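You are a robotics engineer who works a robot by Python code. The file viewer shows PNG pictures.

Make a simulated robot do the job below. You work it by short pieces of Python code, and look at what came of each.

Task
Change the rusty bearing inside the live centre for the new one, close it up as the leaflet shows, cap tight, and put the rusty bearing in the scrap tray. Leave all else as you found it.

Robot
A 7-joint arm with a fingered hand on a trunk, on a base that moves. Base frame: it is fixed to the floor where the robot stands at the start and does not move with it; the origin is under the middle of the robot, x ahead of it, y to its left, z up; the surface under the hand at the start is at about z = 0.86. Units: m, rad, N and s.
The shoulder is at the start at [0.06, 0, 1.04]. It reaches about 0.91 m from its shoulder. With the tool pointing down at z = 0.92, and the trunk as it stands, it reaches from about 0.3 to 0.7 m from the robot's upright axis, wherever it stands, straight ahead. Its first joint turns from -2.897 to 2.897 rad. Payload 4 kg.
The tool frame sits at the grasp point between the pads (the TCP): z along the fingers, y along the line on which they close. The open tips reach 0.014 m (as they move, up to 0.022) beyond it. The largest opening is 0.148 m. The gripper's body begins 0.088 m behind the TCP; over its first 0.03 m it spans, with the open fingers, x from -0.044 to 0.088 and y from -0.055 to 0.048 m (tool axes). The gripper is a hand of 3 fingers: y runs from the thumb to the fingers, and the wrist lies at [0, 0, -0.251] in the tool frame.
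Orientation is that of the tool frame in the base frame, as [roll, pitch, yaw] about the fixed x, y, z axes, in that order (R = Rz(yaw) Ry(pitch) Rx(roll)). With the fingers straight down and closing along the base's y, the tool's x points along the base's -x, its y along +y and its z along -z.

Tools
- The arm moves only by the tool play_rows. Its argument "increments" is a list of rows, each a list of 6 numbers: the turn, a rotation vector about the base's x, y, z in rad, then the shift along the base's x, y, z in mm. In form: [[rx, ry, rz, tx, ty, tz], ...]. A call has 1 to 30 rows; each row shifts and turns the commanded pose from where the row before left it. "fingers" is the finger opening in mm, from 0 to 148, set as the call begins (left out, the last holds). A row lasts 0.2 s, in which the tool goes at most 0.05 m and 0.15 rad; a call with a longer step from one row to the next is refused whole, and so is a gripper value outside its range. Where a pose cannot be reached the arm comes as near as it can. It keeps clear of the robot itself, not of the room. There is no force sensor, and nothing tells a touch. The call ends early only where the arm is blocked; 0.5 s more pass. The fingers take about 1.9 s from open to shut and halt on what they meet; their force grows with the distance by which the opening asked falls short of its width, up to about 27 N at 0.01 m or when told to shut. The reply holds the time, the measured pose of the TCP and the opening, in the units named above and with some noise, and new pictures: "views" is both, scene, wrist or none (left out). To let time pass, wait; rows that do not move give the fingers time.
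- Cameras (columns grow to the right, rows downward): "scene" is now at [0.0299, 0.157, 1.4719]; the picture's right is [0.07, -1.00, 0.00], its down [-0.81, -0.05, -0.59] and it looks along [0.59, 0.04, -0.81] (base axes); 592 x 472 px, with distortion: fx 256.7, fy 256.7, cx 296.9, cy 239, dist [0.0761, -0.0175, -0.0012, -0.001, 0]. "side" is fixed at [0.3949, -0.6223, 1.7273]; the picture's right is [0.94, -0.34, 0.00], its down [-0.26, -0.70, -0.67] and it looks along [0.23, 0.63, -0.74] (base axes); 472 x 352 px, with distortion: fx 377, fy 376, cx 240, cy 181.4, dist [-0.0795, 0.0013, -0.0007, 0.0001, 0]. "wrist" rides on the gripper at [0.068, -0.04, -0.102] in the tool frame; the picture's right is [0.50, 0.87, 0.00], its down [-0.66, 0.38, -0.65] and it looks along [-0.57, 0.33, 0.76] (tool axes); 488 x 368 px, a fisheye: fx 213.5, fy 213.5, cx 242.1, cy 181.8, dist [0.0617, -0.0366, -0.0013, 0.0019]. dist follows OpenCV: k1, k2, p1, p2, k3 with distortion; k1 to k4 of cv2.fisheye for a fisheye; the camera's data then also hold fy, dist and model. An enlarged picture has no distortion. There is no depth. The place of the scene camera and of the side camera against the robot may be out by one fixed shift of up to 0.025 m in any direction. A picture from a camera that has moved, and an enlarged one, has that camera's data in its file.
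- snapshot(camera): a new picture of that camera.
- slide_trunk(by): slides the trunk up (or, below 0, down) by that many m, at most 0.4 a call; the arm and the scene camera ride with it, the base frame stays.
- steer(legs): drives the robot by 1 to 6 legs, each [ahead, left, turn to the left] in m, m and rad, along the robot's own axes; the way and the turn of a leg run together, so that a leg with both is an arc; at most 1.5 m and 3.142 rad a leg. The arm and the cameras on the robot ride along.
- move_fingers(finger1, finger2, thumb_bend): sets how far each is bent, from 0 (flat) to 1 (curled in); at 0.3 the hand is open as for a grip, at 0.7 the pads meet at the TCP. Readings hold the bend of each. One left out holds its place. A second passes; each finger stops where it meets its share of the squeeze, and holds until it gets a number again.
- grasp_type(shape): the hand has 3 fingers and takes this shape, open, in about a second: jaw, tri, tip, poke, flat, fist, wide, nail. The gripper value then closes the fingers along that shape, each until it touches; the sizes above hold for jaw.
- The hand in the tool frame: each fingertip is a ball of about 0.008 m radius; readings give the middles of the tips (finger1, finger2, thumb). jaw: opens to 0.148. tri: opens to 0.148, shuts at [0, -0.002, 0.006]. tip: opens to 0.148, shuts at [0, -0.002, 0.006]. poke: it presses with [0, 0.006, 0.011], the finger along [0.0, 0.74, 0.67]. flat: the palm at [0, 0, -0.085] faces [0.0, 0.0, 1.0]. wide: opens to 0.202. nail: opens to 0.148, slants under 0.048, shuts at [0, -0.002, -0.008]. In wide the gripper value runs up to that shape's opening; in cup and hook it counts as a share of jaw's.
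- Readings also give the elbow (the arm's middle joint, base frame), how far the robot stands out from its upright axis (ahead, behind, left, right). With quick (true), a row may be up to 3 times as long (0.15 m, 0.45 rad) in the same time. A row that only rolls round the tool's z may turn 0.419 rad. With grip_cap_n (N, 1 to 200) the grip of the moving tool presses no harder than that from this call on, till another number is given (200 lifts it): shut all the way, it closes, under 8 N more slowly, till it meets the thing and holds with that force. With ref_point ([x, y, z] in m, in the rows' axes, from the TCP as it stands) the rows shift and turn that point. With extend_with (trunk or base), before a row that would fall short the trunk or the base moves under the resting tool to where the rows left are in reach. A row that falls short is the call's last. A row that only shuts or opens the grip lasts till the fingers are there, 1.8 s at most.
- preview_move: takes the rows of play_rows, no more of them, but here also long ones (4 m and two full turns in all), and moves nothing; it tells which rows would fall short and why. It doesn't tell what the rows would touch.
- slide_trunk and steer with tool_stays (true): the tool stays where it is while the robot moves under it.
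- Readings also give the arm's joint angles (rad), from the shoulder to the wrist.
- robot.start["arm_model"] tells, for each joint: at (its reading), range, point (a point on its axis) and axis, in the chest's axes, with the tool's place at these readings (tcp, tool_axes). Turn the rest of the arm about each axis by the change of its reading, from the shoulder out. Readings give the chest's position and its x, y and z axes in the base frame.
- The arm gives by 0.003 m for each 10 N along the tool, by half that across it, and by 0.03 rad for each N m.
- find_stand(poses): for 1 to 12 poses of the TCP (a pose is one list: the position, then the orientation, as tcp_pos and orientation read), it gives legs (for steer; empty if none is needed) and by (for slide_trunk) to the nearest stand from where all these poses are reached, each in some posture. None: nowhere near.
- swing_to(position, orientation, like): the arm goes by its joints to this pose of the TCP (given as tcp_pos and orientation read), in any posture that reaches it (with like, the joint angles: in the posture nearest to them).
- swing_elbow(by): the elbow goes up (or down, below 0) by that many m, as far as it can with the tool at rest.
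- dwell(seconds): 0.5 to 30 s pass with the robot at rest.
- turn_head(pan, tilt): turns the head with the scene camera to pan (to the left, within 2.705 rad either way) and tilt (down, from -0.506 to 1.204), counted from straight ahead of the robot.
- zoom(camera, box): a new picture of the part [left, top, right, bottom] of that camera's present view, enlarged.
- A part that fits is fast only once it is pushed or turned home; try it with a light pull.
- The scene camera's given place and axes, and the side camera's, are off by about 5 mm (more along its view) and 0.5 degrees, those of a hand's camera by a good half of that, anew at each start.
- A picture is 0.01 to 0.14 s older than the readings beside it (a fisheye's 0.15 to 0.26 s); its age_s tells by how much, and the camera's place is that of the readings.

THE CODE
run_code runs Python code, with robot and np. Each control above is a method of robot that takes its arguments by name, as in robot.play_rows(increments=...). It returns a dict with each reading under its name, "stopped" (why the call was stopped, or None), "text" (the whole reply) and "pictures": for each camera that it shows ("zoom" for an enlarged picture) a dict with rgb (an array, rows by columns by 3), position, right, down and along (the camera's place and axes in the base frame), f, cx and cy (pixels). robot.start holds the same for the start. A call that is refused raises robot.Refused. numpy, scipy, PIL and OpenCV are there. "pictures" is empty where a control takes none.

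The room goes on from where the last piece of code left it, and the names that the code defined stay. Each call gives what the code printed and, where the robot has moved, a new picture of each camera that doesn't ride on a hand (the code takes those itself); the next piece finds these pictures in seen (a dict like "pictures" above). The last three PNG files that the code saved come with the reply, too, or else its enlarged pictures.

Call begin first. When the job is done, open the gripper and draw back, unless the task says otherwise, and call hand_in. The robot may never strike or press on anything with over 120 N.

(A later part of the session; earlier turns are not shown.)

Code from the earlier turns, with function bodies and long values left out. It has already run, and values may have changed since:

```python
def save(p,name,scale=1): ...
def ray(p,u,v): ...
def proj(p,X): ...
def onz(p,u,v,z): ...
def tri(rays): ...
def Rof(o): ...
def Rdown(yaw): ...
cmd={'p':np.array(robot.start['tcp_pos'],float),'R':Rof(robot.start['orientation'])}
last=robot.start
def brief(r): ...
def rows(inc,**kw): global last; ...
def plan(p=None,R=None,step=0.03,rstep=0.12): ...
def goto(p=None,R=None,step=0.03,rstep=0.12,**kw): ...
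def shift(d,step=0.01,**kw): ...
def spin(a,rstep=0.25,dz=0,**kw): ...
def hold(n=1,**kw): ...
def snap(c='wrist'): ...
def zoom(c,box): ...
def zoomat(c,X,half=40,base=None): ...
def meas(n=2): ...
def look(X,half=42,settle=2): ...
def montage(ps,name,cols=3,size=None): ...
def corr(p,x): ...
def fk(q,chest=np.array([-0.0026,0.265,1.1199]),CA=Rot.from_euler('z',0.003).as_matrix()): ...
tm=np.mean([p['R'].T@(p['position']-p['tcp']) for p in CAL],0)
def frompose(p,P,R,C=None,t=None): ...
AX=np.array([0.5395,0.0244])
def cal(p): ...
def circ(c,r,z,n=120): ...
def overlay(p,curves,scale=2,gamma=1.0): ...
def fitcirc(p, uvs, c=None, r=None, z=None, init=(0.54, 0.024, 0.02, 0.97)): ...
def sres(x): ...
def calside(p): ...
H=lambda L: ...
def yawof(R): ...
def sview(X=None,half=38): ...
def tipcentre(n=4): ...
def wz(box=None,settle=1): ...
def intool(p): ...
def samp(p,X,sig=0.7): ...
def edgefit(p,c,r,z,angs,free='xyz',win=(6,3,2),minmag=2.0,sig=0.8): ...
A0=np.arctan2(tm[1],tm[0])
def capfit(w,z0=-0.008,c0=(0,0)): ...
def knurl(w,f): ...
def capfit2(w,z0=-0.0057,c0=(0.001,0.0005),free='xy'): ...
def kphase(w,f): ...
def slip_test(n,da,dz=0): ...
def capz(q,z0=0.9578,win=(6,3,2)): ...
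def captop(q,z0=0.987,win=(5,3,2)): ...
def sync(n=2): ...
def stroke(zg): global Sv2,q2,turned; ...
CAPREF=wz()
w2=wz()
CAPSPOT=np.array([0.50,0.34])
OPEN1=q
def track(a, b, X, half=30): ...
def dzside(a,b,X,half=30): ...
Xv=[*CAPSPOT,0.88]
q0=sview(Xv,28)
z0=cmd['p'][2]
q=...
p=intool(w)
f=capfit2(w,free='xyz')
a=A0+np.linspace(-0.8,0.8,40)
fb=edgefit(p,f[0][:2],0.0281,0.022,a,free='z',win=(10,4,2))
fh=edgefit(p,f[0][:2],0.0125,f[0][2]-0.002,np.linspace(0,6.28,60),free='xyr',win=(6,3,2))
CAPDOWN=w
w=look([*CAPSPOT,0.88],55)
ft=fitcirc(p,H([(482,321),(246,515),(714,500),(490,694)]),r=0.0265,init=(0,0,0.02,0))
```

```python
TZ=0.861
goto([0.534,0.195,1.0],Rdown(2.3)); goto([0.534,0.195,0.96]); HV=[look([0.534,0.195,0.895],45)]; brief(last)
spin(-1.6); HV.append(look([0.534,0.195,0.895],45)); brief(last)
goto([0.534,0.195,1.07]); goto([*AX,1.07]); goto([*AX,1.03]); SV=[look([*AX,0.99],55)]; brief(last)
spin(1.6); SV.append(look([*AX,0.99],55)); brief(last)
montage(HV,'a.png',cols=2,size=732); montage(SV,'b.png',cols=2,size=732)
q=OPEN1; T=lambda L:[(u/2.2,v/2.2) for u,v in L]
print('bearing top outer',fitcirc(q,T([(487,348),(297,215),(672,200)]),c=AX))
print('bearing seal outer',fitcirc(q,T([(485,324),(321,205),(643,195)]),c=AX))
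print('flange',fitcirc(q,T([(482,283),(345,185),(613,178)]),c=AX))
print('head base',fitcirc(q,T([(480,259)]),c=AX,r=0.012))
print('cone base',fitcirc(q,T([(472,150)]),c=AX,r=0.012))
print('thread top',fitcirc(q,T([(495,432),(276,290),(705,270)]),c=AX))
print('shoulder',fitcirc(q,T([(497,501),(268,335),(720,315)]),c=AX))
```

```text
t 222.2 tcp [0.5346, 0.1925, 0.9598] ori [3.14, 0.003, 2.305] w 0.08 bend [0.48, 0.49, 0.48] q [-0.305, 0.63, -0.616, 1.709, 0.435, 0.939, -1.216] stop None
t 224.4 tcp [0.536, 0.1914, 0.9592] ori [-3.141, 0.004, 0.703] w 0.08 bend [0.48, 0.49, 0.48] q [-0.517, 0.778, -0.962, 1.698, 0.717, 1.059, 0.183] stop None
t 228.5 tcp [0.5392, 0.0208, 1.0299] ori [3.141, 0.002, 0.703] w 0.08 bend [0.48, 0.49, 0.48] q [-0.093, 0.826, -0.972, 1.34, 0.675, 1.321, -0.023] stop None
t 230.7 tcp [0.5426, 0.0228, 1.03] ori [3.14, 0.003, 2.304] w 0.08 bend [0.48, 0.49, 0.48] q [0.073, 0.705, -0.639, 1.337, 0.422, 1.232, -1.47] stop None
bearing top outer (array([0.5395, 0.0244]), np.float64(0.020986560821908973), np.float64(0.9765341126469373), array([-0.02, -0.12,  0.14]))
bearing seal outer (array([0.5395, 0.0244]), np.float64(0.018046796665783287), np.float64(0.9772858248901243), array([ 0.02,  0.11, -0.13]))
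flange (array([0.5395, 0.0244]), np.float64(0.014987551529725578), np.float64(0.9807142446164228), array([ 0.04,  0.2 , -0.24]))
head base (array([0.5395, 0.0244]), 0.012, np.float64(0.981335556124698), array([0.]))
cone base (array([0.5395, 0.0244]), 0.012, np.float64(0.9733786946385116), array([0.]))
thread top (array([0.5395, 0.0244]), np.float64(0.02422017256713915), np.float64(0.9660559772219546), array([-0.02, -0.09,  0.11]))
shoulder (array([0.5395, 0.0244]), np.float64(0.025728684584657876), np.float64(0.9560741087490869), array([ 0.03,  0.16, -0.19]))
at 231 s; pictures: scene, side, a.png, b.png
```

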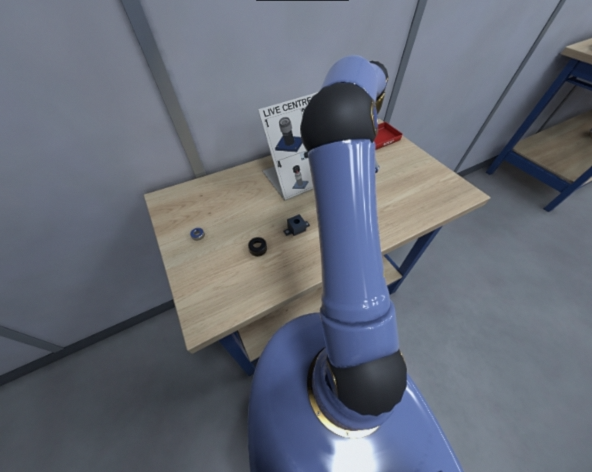

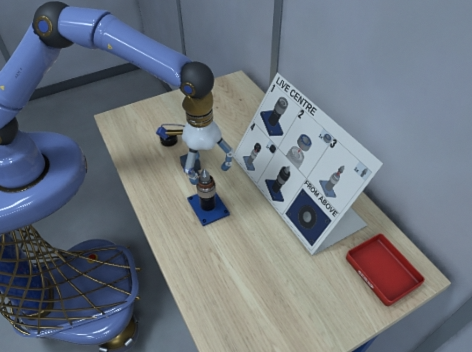

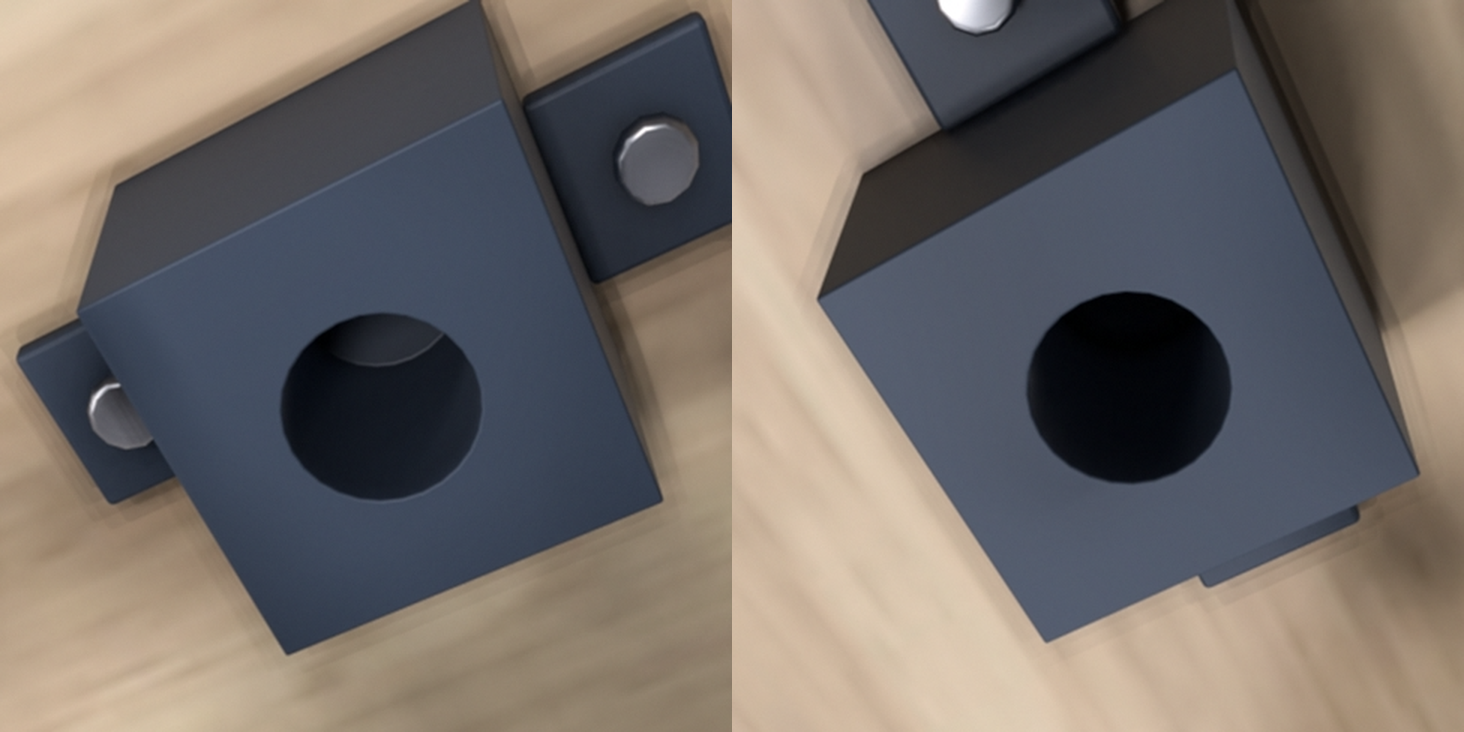

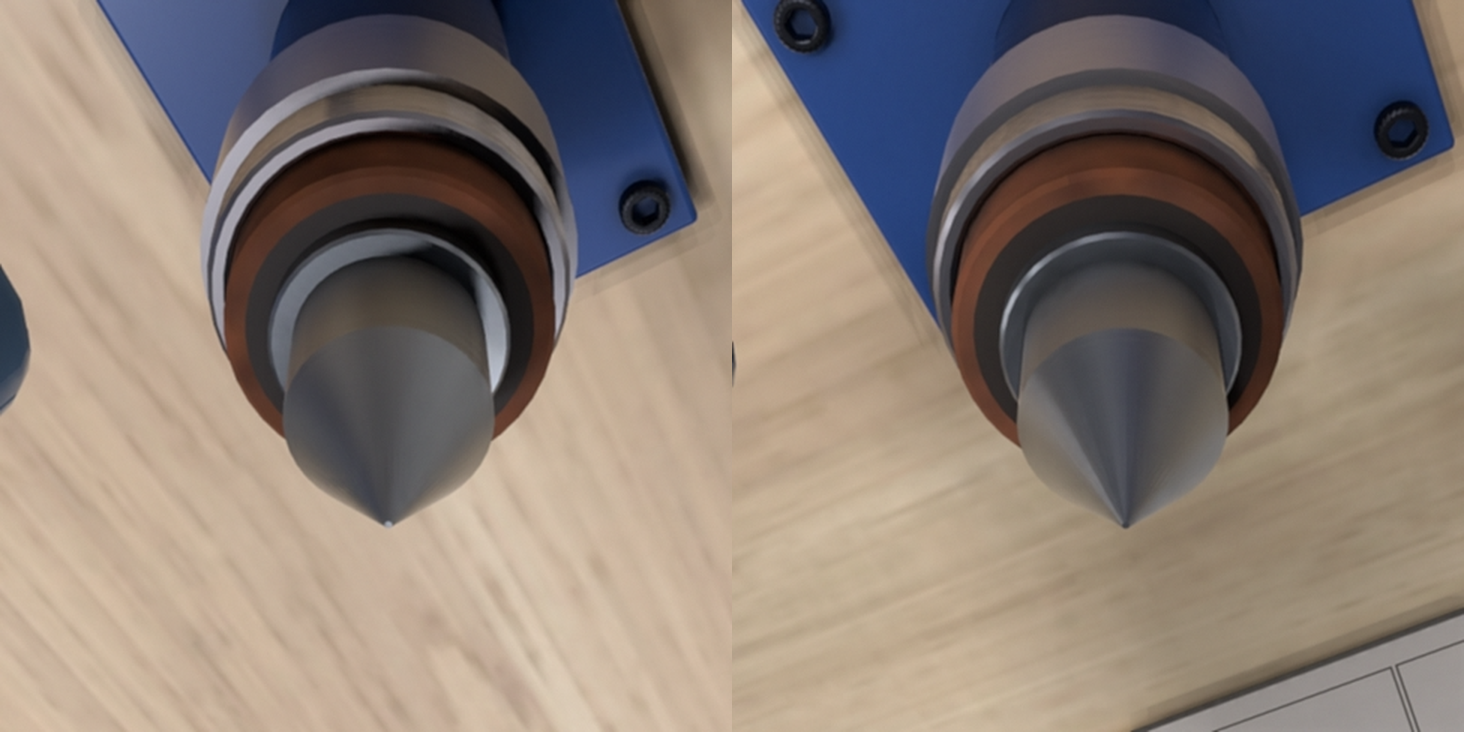

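```python
T=lambda L,ox=0:[((u-ox)/1.5,v/1.5) for u,v in L]
h0,h1=cal(HV[0]),cal(HV[1])
for a,b in [((79,311),(1046-732,641)),((501,101),(819-732,298)),((662,499),(1236-732,69)),((288,654),(1418-732,473))]:
    print(tri([ray(h0,a[0]/1.5-.5,a[1]/1.5-.5),ray(h1,b[0]/1.5-.5,b[1]/1.5-.5)]))
for h,L4 in ((h0,T([(381,313),(281,406),(482,403),(380,500)])),(h1,T([(1128,292),(1027,388),(1231,385),(1129,483)],732))):
    for z in (0.896,0.901): print(fitcirc(h,L4,z=z,init=(0.534,0.195,0.011,0.9)))
for w,ox,pts in ((SV[0],0,dict(tip=(388,524),cone=[(387,326),(283,420),(494,420)],br=[(390,166),(224,322),(555,318)],fl=[(390,228),(268,338),(510,335)])),
                 (SV[1],732,dict(tip=(1125,526),cone=[(1122,328),(1018,424),(1228,422)],br=[(1120,167),(951,322),(1284,320)],fl=[(1120,229),(999,340),(1241,335)]))):
    p=intool(w)
    for k,r_ in (('cone',0.012),('br',0.021),('fl',0.015)): print(k,fitcirc(p,T(pts[k],ox),r=r_,init=(0,0,0.01,0.04)))
    print('tip',onz(p,(pts['tip'][0]-ox)/1.5-.5,pts['tip'][1]/1.5-.5,0.011))
print(cmd['R'])
```

```text
(array([0.5151, 0.1677, 0.8973]), array([0.0003, 0.0003]))
(array([0.5085, 0.2147, 0.8969]), array([0.0001, 0.0001]))
(array([0.5555, 0.2216, 0.897 ]), array([0.0002, 0.0002]))
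(array([0.5624, 0.1746, 0.8973]), array([0.0001, 0.0001]))
(array([0.5359, 0.1946]), np.float64(0.010994041515092095), 0.896, array([ 0., -0., -0.,  0.]))
(array([0.5335, 0.1952]), np.float64(0.010660183601710928), 0.901, array([ 0., -0., -0.,  0.]))
(array([0.5351, 0.1938]), np.float64(0.01101577697707013), 0.896, array([-0.01,  0.01,  0.01, -0.01]))
(array([0.5359, 0.196 ]), np.float64(0.010680081100514658), 0.901, array([-0.01,  0.01,  0.01, -0.01]))
cone (array([ 0.0006, -0.0025]), 0.012, np.float64(0.031045392492059634), array([-0., -0., -0.]))
br (array([ 0.0003, -0.0022]), 0.021, np.float64(0.054311314177752604), array([ 0., -0.,  0.]))
fl (array([ 0.0008, -0.0026]), 0.015, np.float64(0.04932220795094258), array([-0.,  0., -0.]))
tip [ 0.0007 -0.0025  0.011 ]
cone (array([0.003 , 0.0001]), 0.012, np.float64(0.032212877932940254), array([-0., -0., -0.]))
br (array([ 0.0032, -0.0004]), 0.021, np.float64(0.05394716820777358), array([-0.,  0., -0.]))
fl (array([ 0.0036, -0.0003]), 0.015, np.float64(0.0499519759892793), array([-0.,  0.,  0.]))
tip [ 0.0035 -0.0003  0.011 ]
[[-0.6663  0.7457  0.    ]
 [ 0.7457  0.6663  0.    ]
 [ 0.      0.     -1.    ]]
at 231 s; pictures: none, as the robot has not moved
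```

```python
cmd['p']=np.array([AX[0]+0.0020,AX[1]-0.0022,1.0305])
hold(3,fingers=46); goto([*AX,1.0305]); goto([*AX,0.9967],step=0.008); hold(2); brief(last)
w=wz(); p=intool(w)
f=edgefit(p,(0,0),0.012,-0.0033,A0+np.linspace(-1.2,1.2,50),free='xy',win=(8,4,2)); print(f)
f2=edgefit(p,(0,0),0.021,0.020,A0+np.r_[np.linspace(1.3,1.9,20),-np.linspace(1.3,1.9,20),np.linspace(-.6,.6,20)],free='xyz',win=(6,3,2)); print(f2)
montage([overlay(p,[circ(f[0],0.012,f[0][2]),circ(f2[0],0.021,f2[0][2]),[[0,0,-0.0218]]],2,0.8),sview([*AX,0.985],25)],'a.png',cols=2,size=750)
```

```text
t 234.8 tcp [0.5385, 0.0248, 0.9958] ori [3.14, 0.003, 2.304] w 0.0461 bend [0.58, 0.57, 0.57] q [0.073, 0.73, -0.614, 1.405, 0.436, 1.141, -1.482] stop None
(array([-0.0001, -0.0002, -0.0033,  0.012 ]), 0.0544352405502657, 45)
(array([-0.0006, -0.0003,  0.0202,  0.021 ]), 0.13275409707090732, 55)
at 235 s; pictures: scene, side, a.png
```

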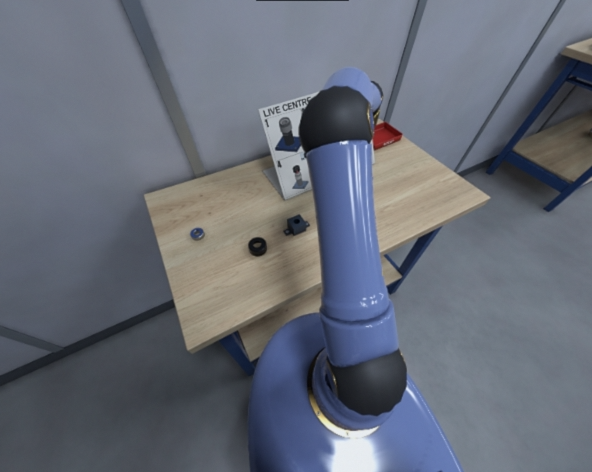

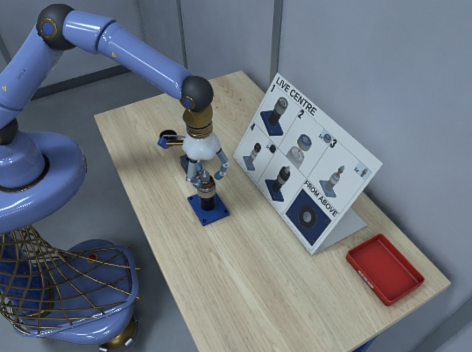

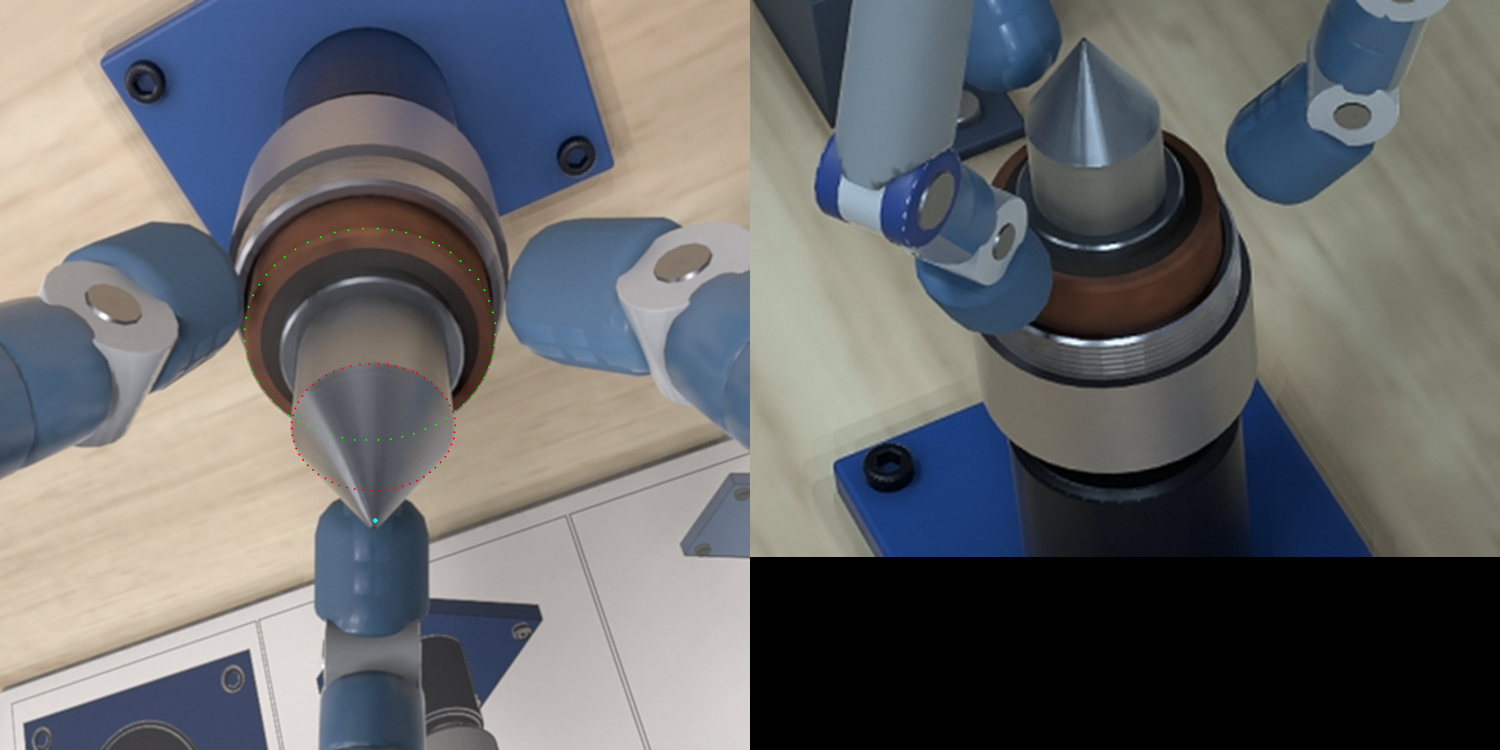

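```python
def conefit(w,z=-0.0033,c=(0,0),free='xy'):
    return edgefit(intool(w),c,0.012,z,A0+np.linspace(-1.2,1.2,50),free=free,win=(8,4,2))
hold(2,fingers=32); hold(3,fingers=0,grip_cap_n=6); hold(3,fingers=0,grip_cap_n=18); brief(last); print(tipcentre(3))
w0=wz(); SPREF=w0; print(conefit(w0)); s0=sview([*AX,0.985],25); SPSIDE=s0
L=[w0];Sv=[s0]
for i in range(2):
    shift([0,0,0.004],step=0.001); w=wz(); s=sview([*AX,0.985],25); L.append(w); Sv.append(s); print(conefit(w),dzside(s0,s,[*AX,1.008],25),last['tcp_pos'],last['width'])
montage(L+Sv,'a.png')
```

```text
t 238.2 tcp [0.5386, 0.0246, 0.9954] ori [-3.141, 0.0, 2.304] w 0.0199 bend [0.66, 0.65, 0.65] q [0.073, 0.73, -0.614, 1.405, 0.436, 1.141, -1.482] stop None
(array([-0.0003,  0.0002]), np.float64(0.016962887781916944), array([[ 0.0147,  0.008 ,  0.0053],
       [-0.015 ,  0.0087,  0.0062],
       [-0.0001, -0.0168,  0.0068]]))
(array([-0.0002,  0.0001, -0.0033,  0.012 ]), 0.20297495973890686, 45)
(array([-0.0005,  0.0004, -0.0033,  0.012 ]), 0.19825451602345778, 47) (4.99, 2.53, 0.98) [0.539, 0.025, 1.0001] 0.0201
(array([-0.0005,  0.0003, -0.0033,  0.012 ]), 0.2370131696970172, 46) (8.17, 3.21, 0.98) [0.5395, 0.0238, 1.0034] 0.0201
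at 242 s; pictures: scene, side, a.png
```

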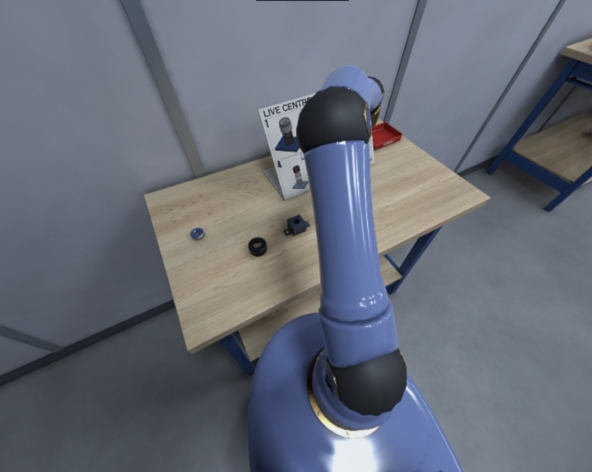

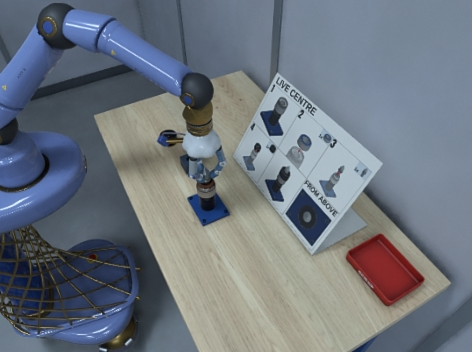

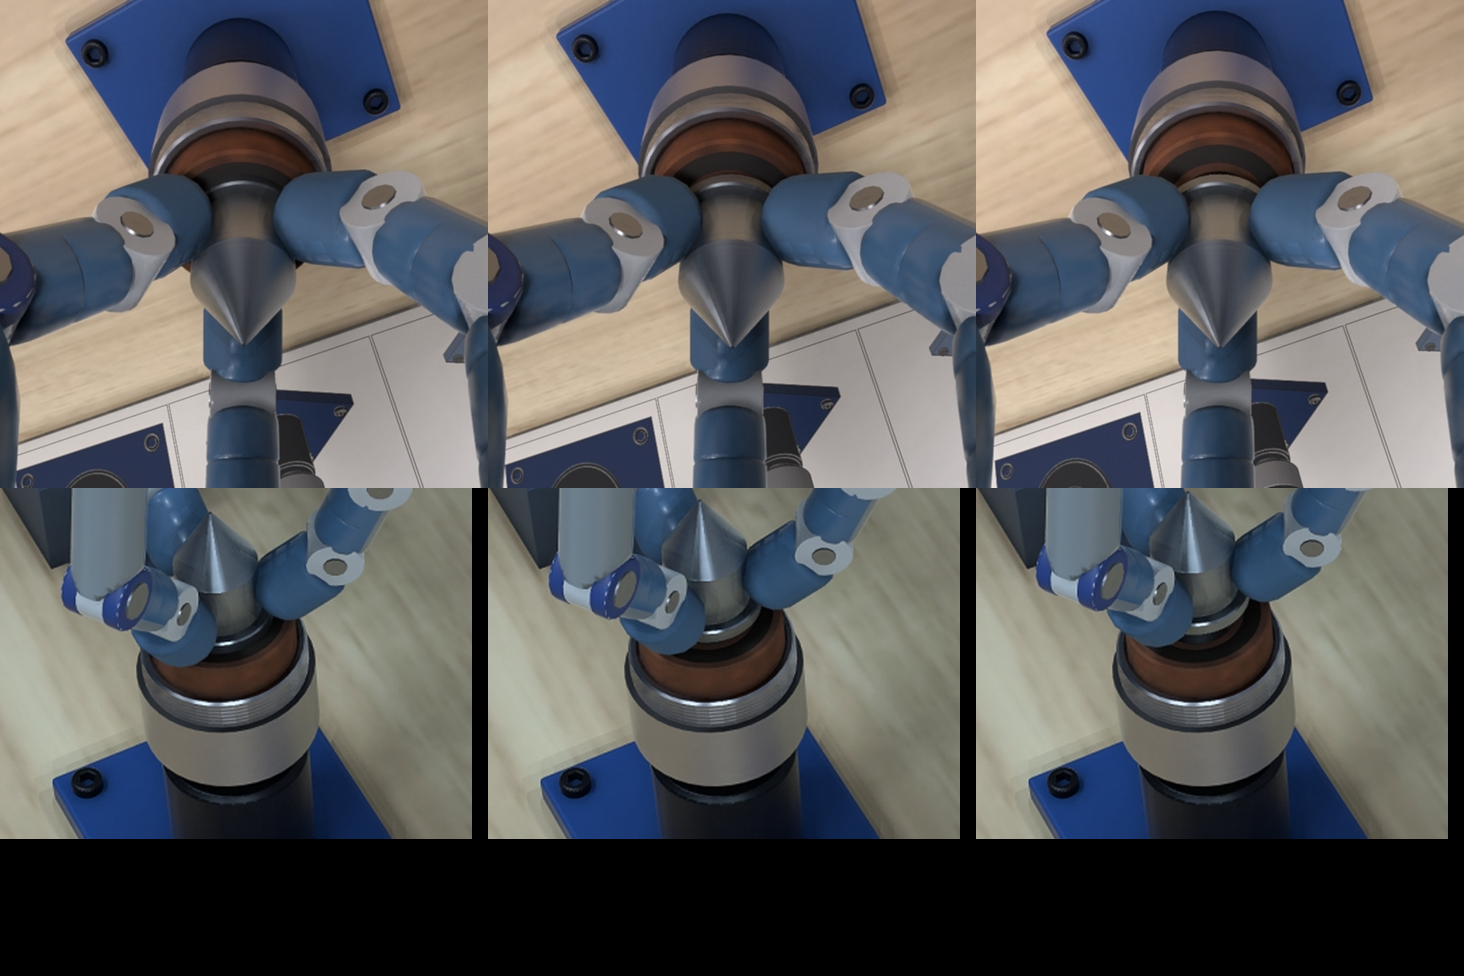

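```python
L=[];Sv=[]
shift([-0.0005,0,0.002],step=0.002)
for i in range(5):
    shift([0,0,0.008],step=0.002); w=wz(); s=sview([*AX,0.995],30); L.append(w); Sv.append(s); f=conefit(w); print(round(cmd['p'][2],4),f,last['tcp_pos'],last['width'])
    if np.linalg.norm(f[0][:2])>0.0016: break
montage(Sv+[L[-1]],'a.png')
```

```text
1.0147 (array([-0.0006,  0.0004, -0.0033,  0.012 ]), 0.22736216687033572, 45) [0.5398, 0.0249, 1.0135] 0.0201
1.0227 (array([-0.0004,  0.0002, -0.0033,  0.012 ]), 0.22799974534051065, 46) [0.5399, 0.0235, 1.0226] 0.0201
1.0307 (array([-0.0004,  0.0001, -0.0033,  0.012 ]), 0.1992027730423073, 45) [0.5383, 0.0257, 1.0291] 0.0201
1.0387 (array([-0.0004, -0.    , -0.0033,  0.012 ]), 0.18822060942141483, 46) [0.5382, 0.0241, 1.0373] 0.02
1.0467 (array([-0.0004, -0.    , -0.0033,  0.012 ]), 0.22389251808633692, 47) [0.5392, 0.0237, 1.0457] 0.02
at 250 s; pictures: scene, side, a.png
```

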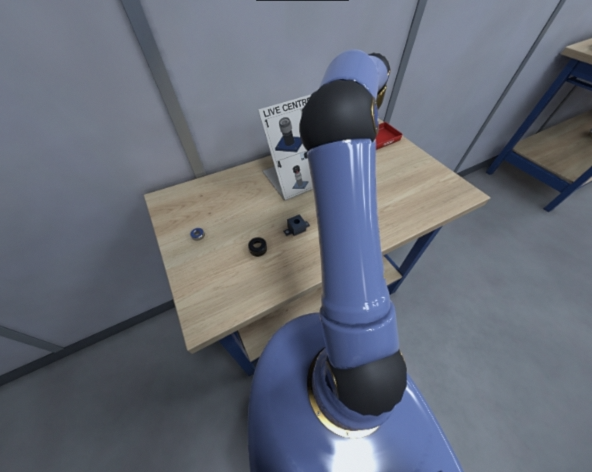

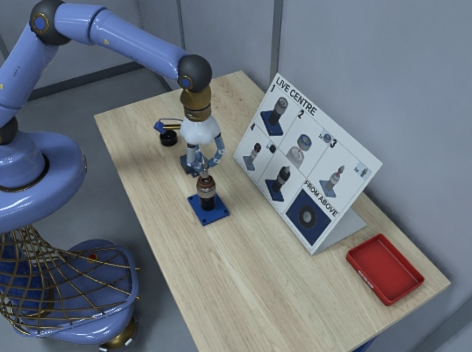

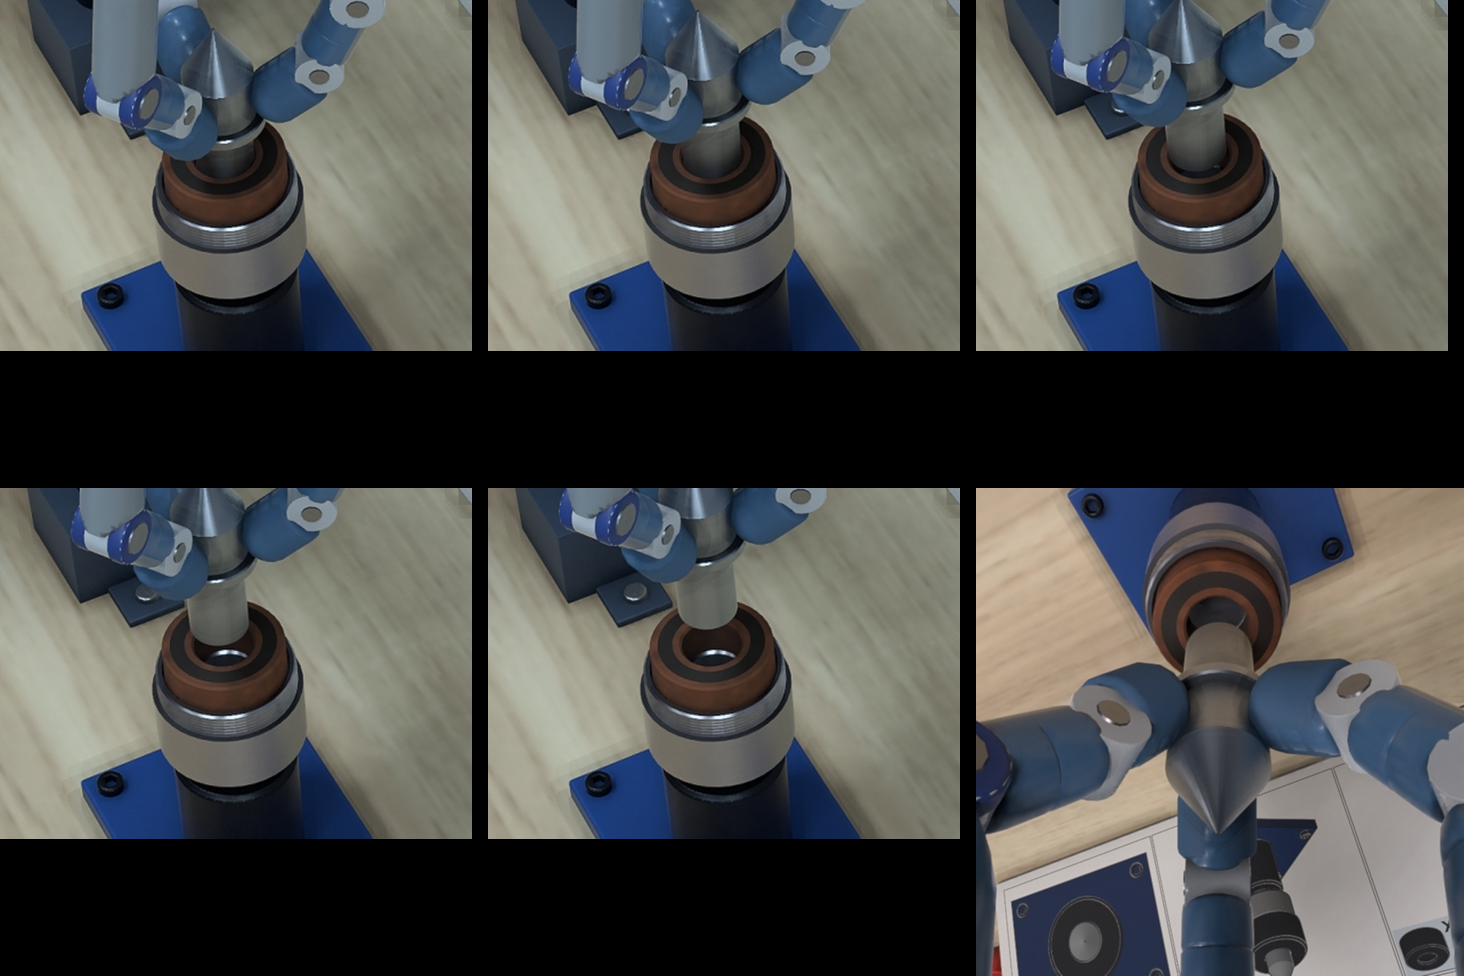

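```python
BOX2=[190,80,295,160]
SPOUT=wz(BOX2); SPOUTS=sview([*AX,0.995],22)
p=intool(SPOUT); save(SPOUT,'a.png',2); save(SPOUTS,'b.png',2)
HOLE=np.array([0.5359,0.1954])
shift([0,0,0.02]); goto([*HOLE,cmd['p'][2]],step=0.02); goto([*HOLE,0.965],step=0.015); hold(2); brief(last)
w=wz(BOX2); s=sview([*HOLE,0.915],22); montage([w,s],'c.png',cols=2,size=750)
```

```text
t 256.1 tcp [0.5355, 0.195, 0.9649] ori [-3.14, 0.002, 2.303] w 0.02 bend [0.66, 0.65, 0.65] q [-0.304, 0.623, -0.606, 1.698, 0.419, 0.951, -1.196] stop None
at 256 s; pictures: scene, side, a.png, b.png, c.png
```

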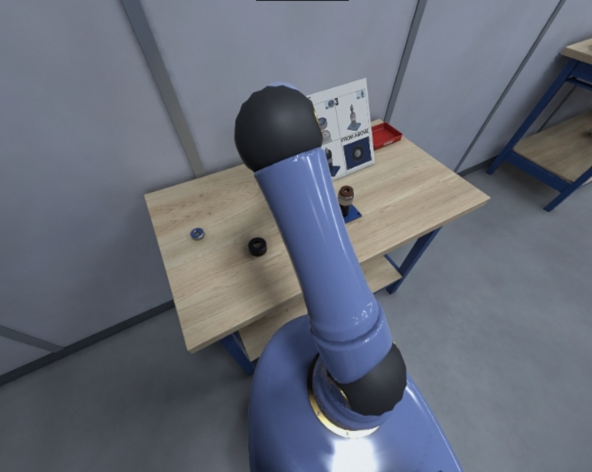

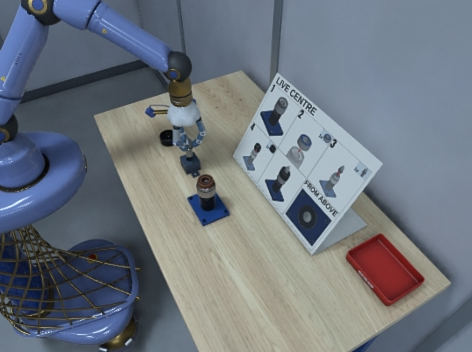

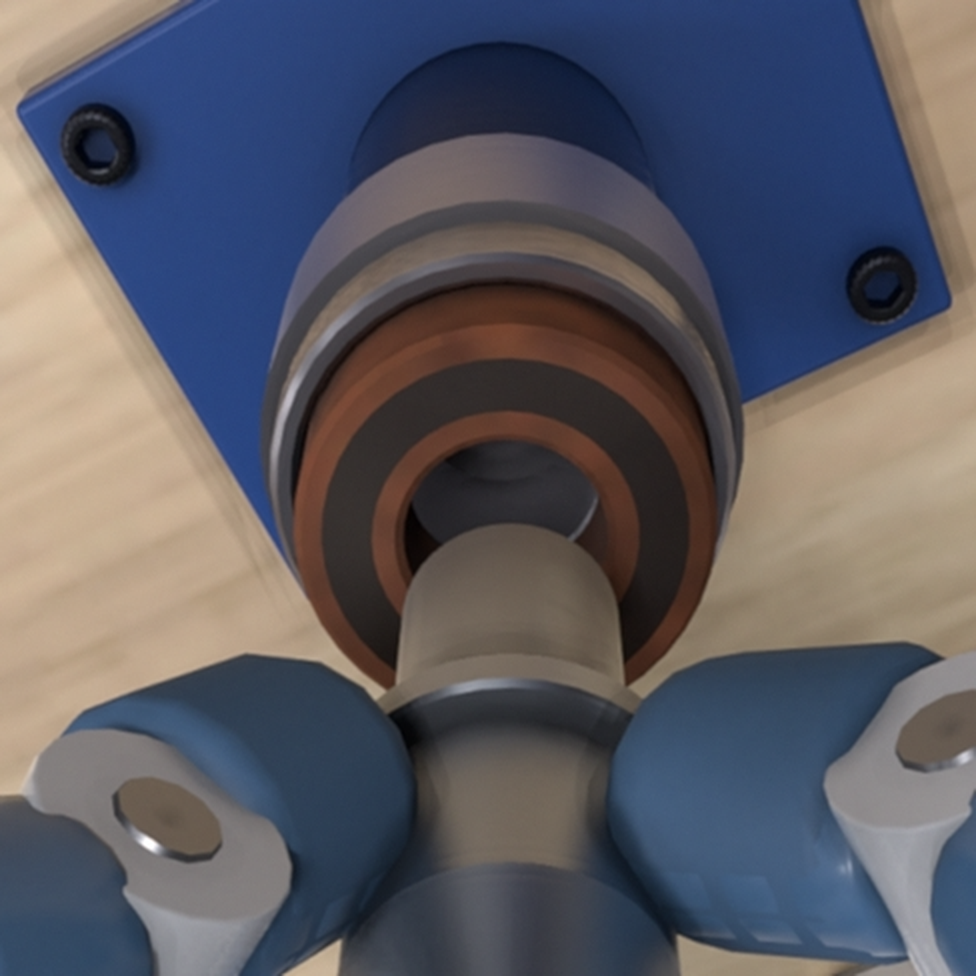

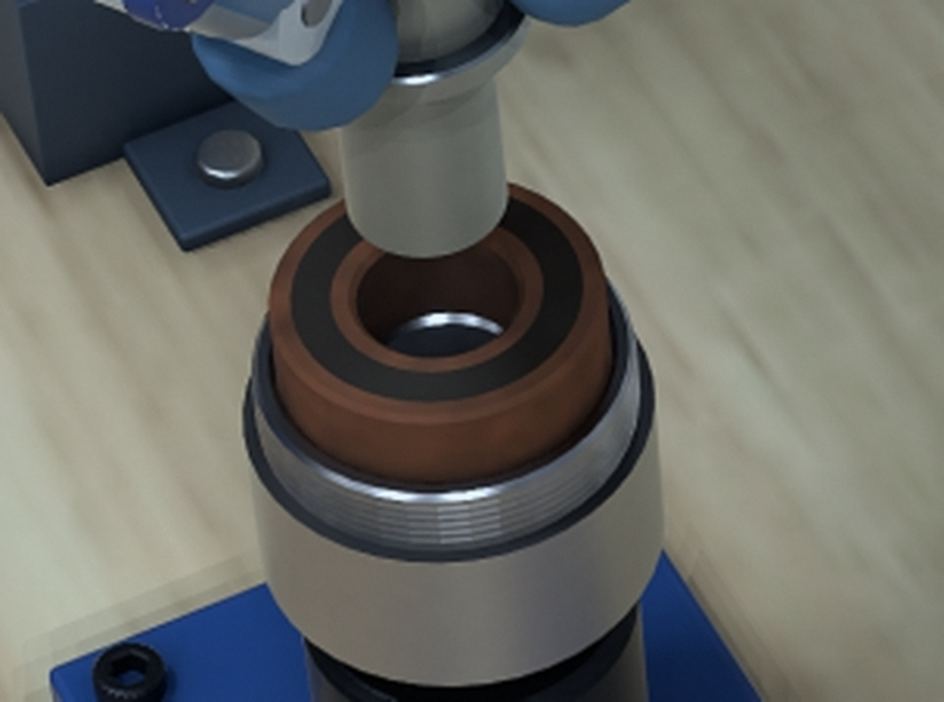

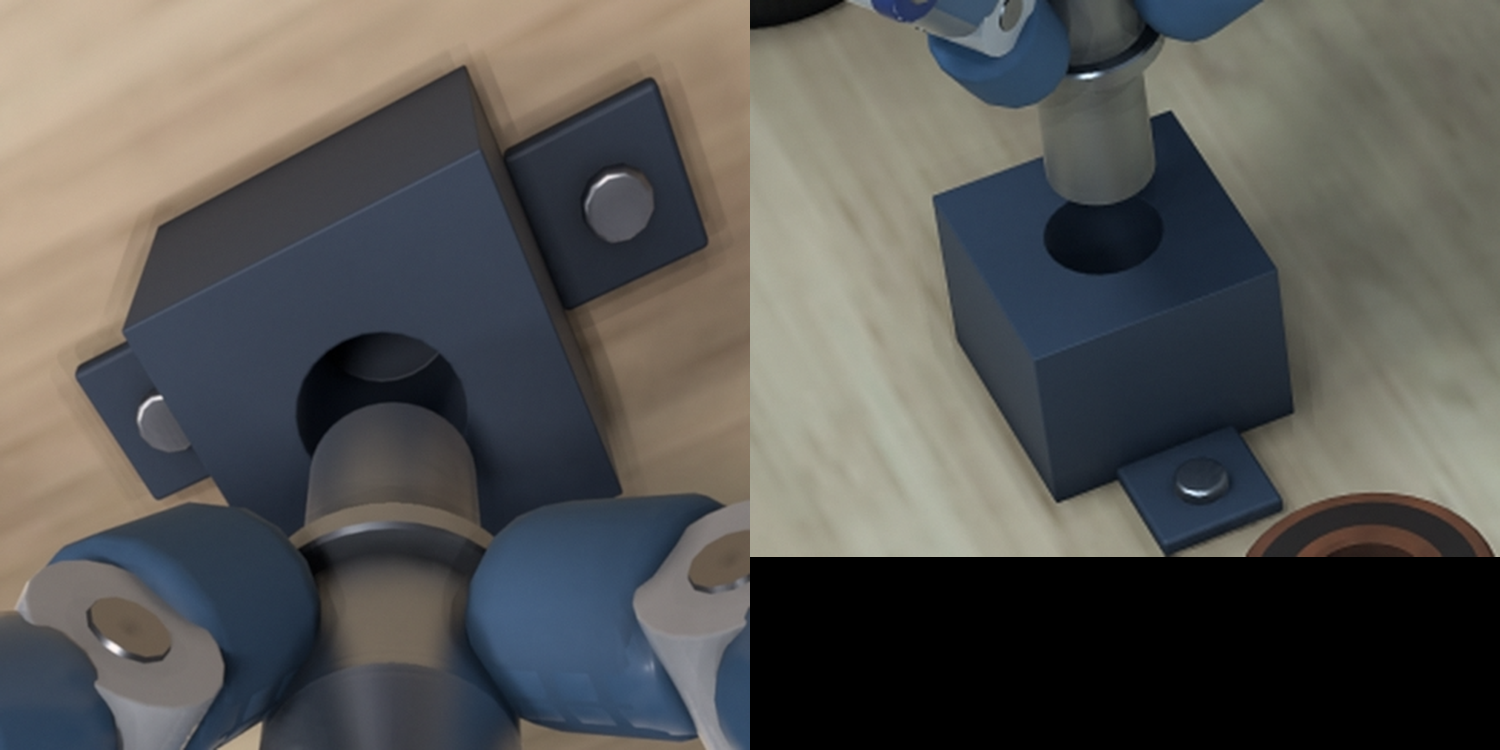

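```python
q=SPOUTS
print('shank side (at centre)',fitcirc(q,H([(428,257),(345,197),(508,197)]),c=AX,init=(0,0,0.01,0.995)))
def shankfit(w,z=0.0505,free='xy',r=0.0099): return edgefit(intool(w),(0,0),r,z,A0+np.linspace(-1.4,1.4,60),free=free,win=(8,4,2),minmag=1.5)
def brfit(w,z,c=(0,0),free='xyz',ang=1.9,win=(8,4,2)): return edgefit(intool(w),c,0.018,z,A0+np.linspace(-ang,ang,80),free=free,win=win)
def holefit(w,z,free='xy',ang=1.7): return edgefit(intool(w),(0,0),0.011,z,A0+np.linspace(-ang,ang,60),free=free,win=(10,4,2))
print('OUT shank',shankfit(SPOUT),shankfit(SPOUT,free='xyr'),'bearing',brfit(SPOUT,1.0467-0.9773))
a=shankfit(w); b=holefit(w,0.068); print('shank',a,'hole',b,holefit(w,0.068,free='xyz'))
print('base offset hole-shank',cmd['R']@np.r_[b[0][:2]-a[0][:2],0])
S_=lambda L:[((u-750)*472/750,v*472/750) for u,v in L]
fh=fitcirc(s,S_([(1100,274),(1044,238),(1163,230)]),z=0.897,init=(0.535,0.195,0.011,0.9)); print('side hole',fh)
print('side shank',fitcirc(s,S_([(1100,205),(1045,168),(1155,165)]),z=0.965-0.0505,init=(0.535,0.195,0.011,0.9)))
save(overlay(intool(w),[circ(a[0],a[0][3],a[0][2]),circ(b[0],0.011,b[0][2])],2,0.7),'a.png')
```

```text
shank side (at centre) (array([0.5395, 0.0244]), np.float64(0.009969237886186295), np.float64(0.9945353309468572), array([ 0.1,  0.3, -0.4]))
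OUT shank (array([0.0003, 0.0003, 0.0505, 0.0099]), 0.21285719872145303, 60) (array([0.0002, 0.0003, 0.0505, 0.0099]), 0.02869305479131362, 60) bearing (array([ 0.0004, -0.0002,  0.0667,  0.018 ]), 0.0219311040904795, 80)
shank (array([0.0003, 0.0003, 0.0505, 0.0099]), 0.008356759081990274, 60) hole (array([-0.0004, -0.0006,  0.068 ,  0.011 ]), 0.2547718608898203, 60) (array([-0.0008, -0.0004,  0.069 ,  0.011 ]), 0.24395367423117212, 60)
base offset hole-shank [-0.0002 -0.0012 -0.    ]
side hole (array([0.5352, 0.1968]), np.float64(0.010769829026289073), 0.897, array([-0., -0.,  0.]))
side shank (array([0.5359, 0.1954]), np.float64(0.009841908293393173), 0.9145, array([-0., -0., -0.]))
at 256 s; pictures: a.png
```

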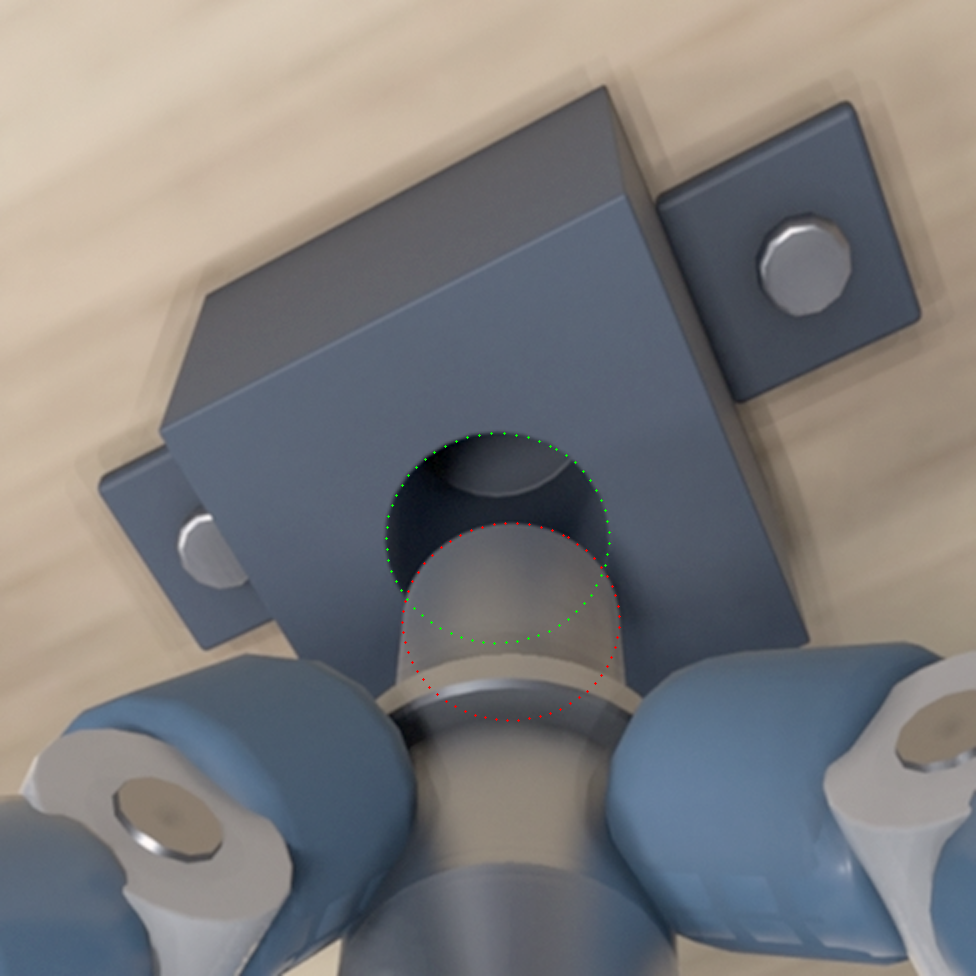

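```python
shift([-0.0006,-0.0012,0]); goto([*cmd['p'][:2],0.953],step=0.005); hold(2)
def sidecirc(s,c,r,z,ang=1.5,free='xy',win=(6,3,2),minmag=2):
    a0=np.arctan2(s['position'][1]-c[1],s['position'][0]-c[0])
    return edgefit(s,c,r,z,a0+np.linspace(-ang,ang,60),free=free,win=win,minmag=minmag)
def chk_hole():
    w=wz(BOX2); s=sview([*HOLE,0.905],16); zt=cmd['p'][2]
    a=shankfit(w); b=holefit(w,zt-0.897,ang=1.5); print('wrist offset',cmd['R']@np.r_[b[0][:2]-a[0][:2],0]*1000,a,b)
    c=sidecirc(s,HOLE,0.0099,zt-0.0505); d=sidecirc(s,HOLE,0.0108,0.897); print('side offset',(d[0]-c[0])[:2]*1000,c,d)
    montage([overlay(intool(w),[circ(a[0],a[0][3],a[0][2]),circ(b[0],0.011,b[0][2])],2,0.7),overlay(s,[circ(c[0],c[0][3],c[0][2]),circ(d[0],d[0][3],d[0][2])],2,0.7)],'a.png',cols=2,size=780)
chk_hole()
```

```text
wrist offset [-0.559  -0.0121 -0.    ] (array([0.0003, 0.0003, 0.0505, 0.0099]), 0.24633745098777338, 60) (array([ 0.0006, -0.0001,  0.056 ,  0.011 ]), 0.25233730004151184, 60)
side offset [-1.2248  2.5985] (array([0.5365, 0.1939, 0.9025, 0.0099]), 0.28142504036692784, 60) (array([0.5353, 0.1965, 0.897 , 0.0108]), 0.16864130736360966, 58)
at 259 s; pictures: scene, side, a.png
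```

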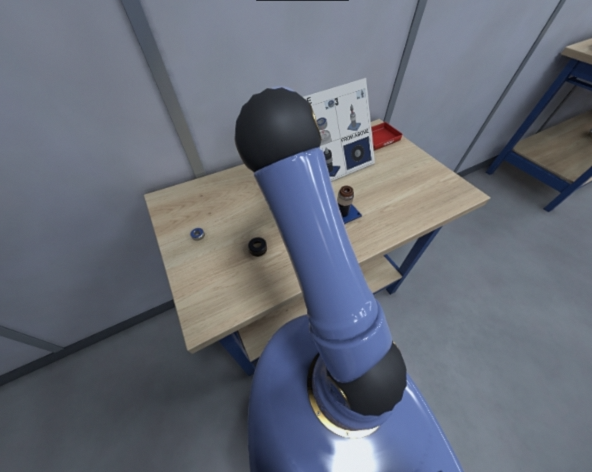

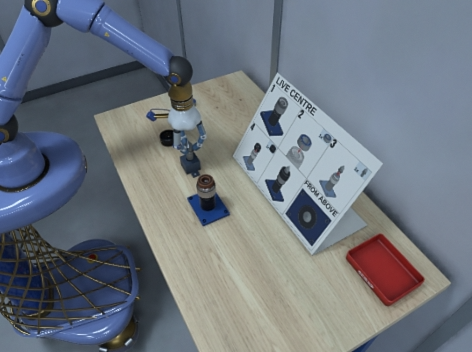

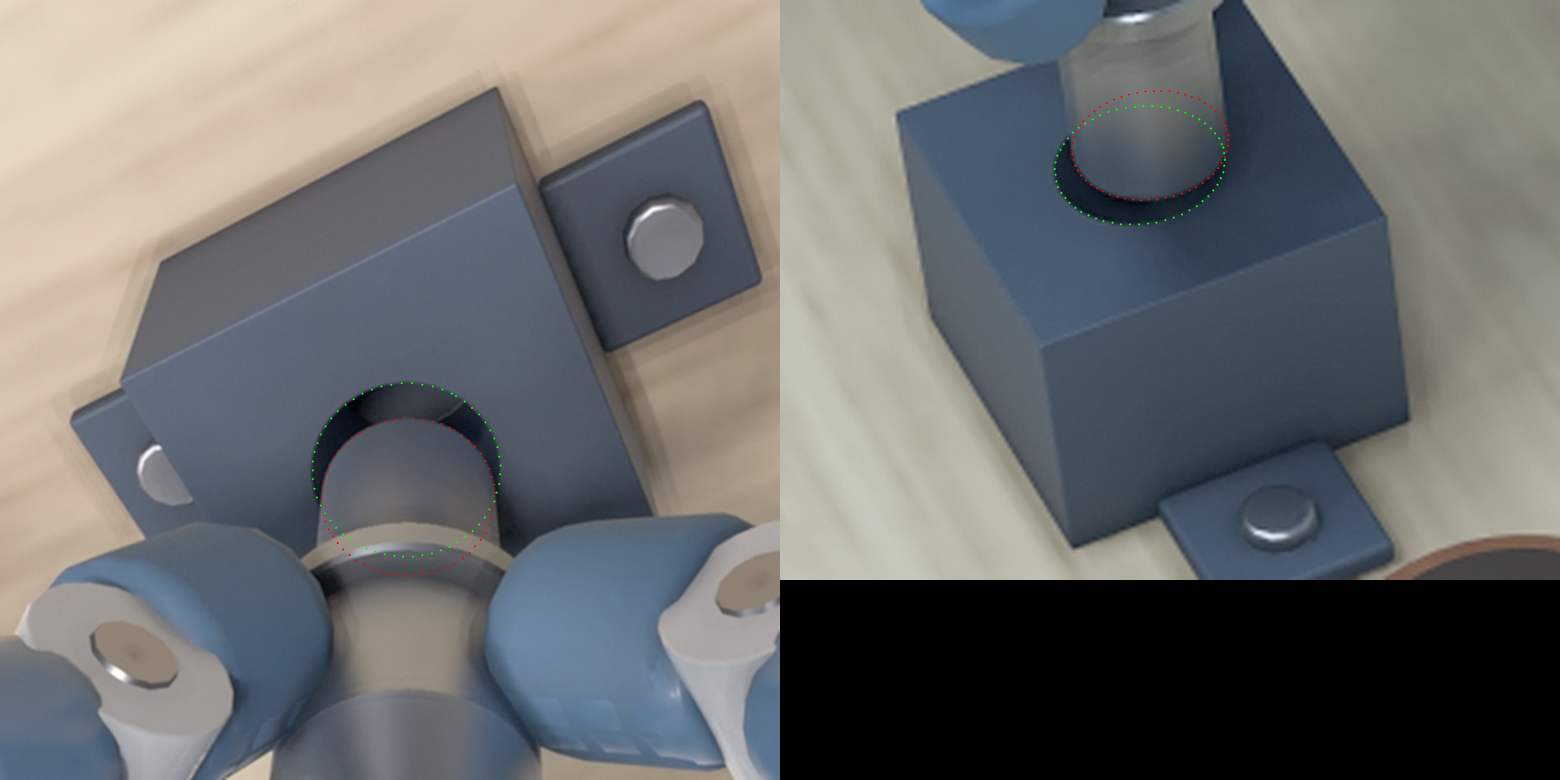

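```python
def fuse(dw,ds,zt,X,s):
    # dw, ds: base-frame xy offsets (target - held) from wrist and side views at assumed heights; returns offset and how much higher the target is than assumed
    cw=cmd['p']+cmd['R']@tm; kw=(np.array(X[:2])-cw[:2])/(cw[2]-X[2]); ks=(np.array(X[:2])-s['position'][:2])/(s['position'][2]-X[2])
    A=np.array([[1,0,kw[0]],[0,1,kw[1]],[1,0,ks[0]],[0,1,ks[1]]]); b=np.r_[dw[:2],ds[:2]]
    x=np.linalg.lstsq(A,b,rcond=None)[0]; return x,A@x-b
def chk_hole():
    w=wz(BOX2); s=sview([*HOLE,0.905],16); zt=cmd['p'][2]
    a=shankfit(w,z=0.0525); b=holefit(w,zt-0.897,ang=1.5); dw=cmd['R']@np.r_[b[0][:2]-a[0][:2],0]
    c=sidecirc(s,HOLE,0.0099,zt-0.0525); d=sidecirc(s,HOLE,0.0108,0.897); ds=(d[0]-c[0])[:2]
    x,e=fuse(dw,ds,zt,[*HOLE,0.897],s); print('offset mm',x*1000,'res',e*1000)
    montage([overlay(intool(w),[circ(a[0],a[0][3],a[0][2]),circ(b[0],0.011,b[0][2])],2,0.7),overlay(s,[circ(c[0],c[0][3],c[0][2]),circ(d[0],d[0][3],d[0][2])],2,0.7)],'a.png',cols=2,size=780)
    return x
shift([-0.00165,0.00026,0]); hold(2); x=chk_hole()
```

```text
offset mm [ 0.0959 -0.4801  0.2255] res [-0.0566 -0.0154  0.0566  0.0154]
at 260 s; pictures: scene, side, a.png
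```

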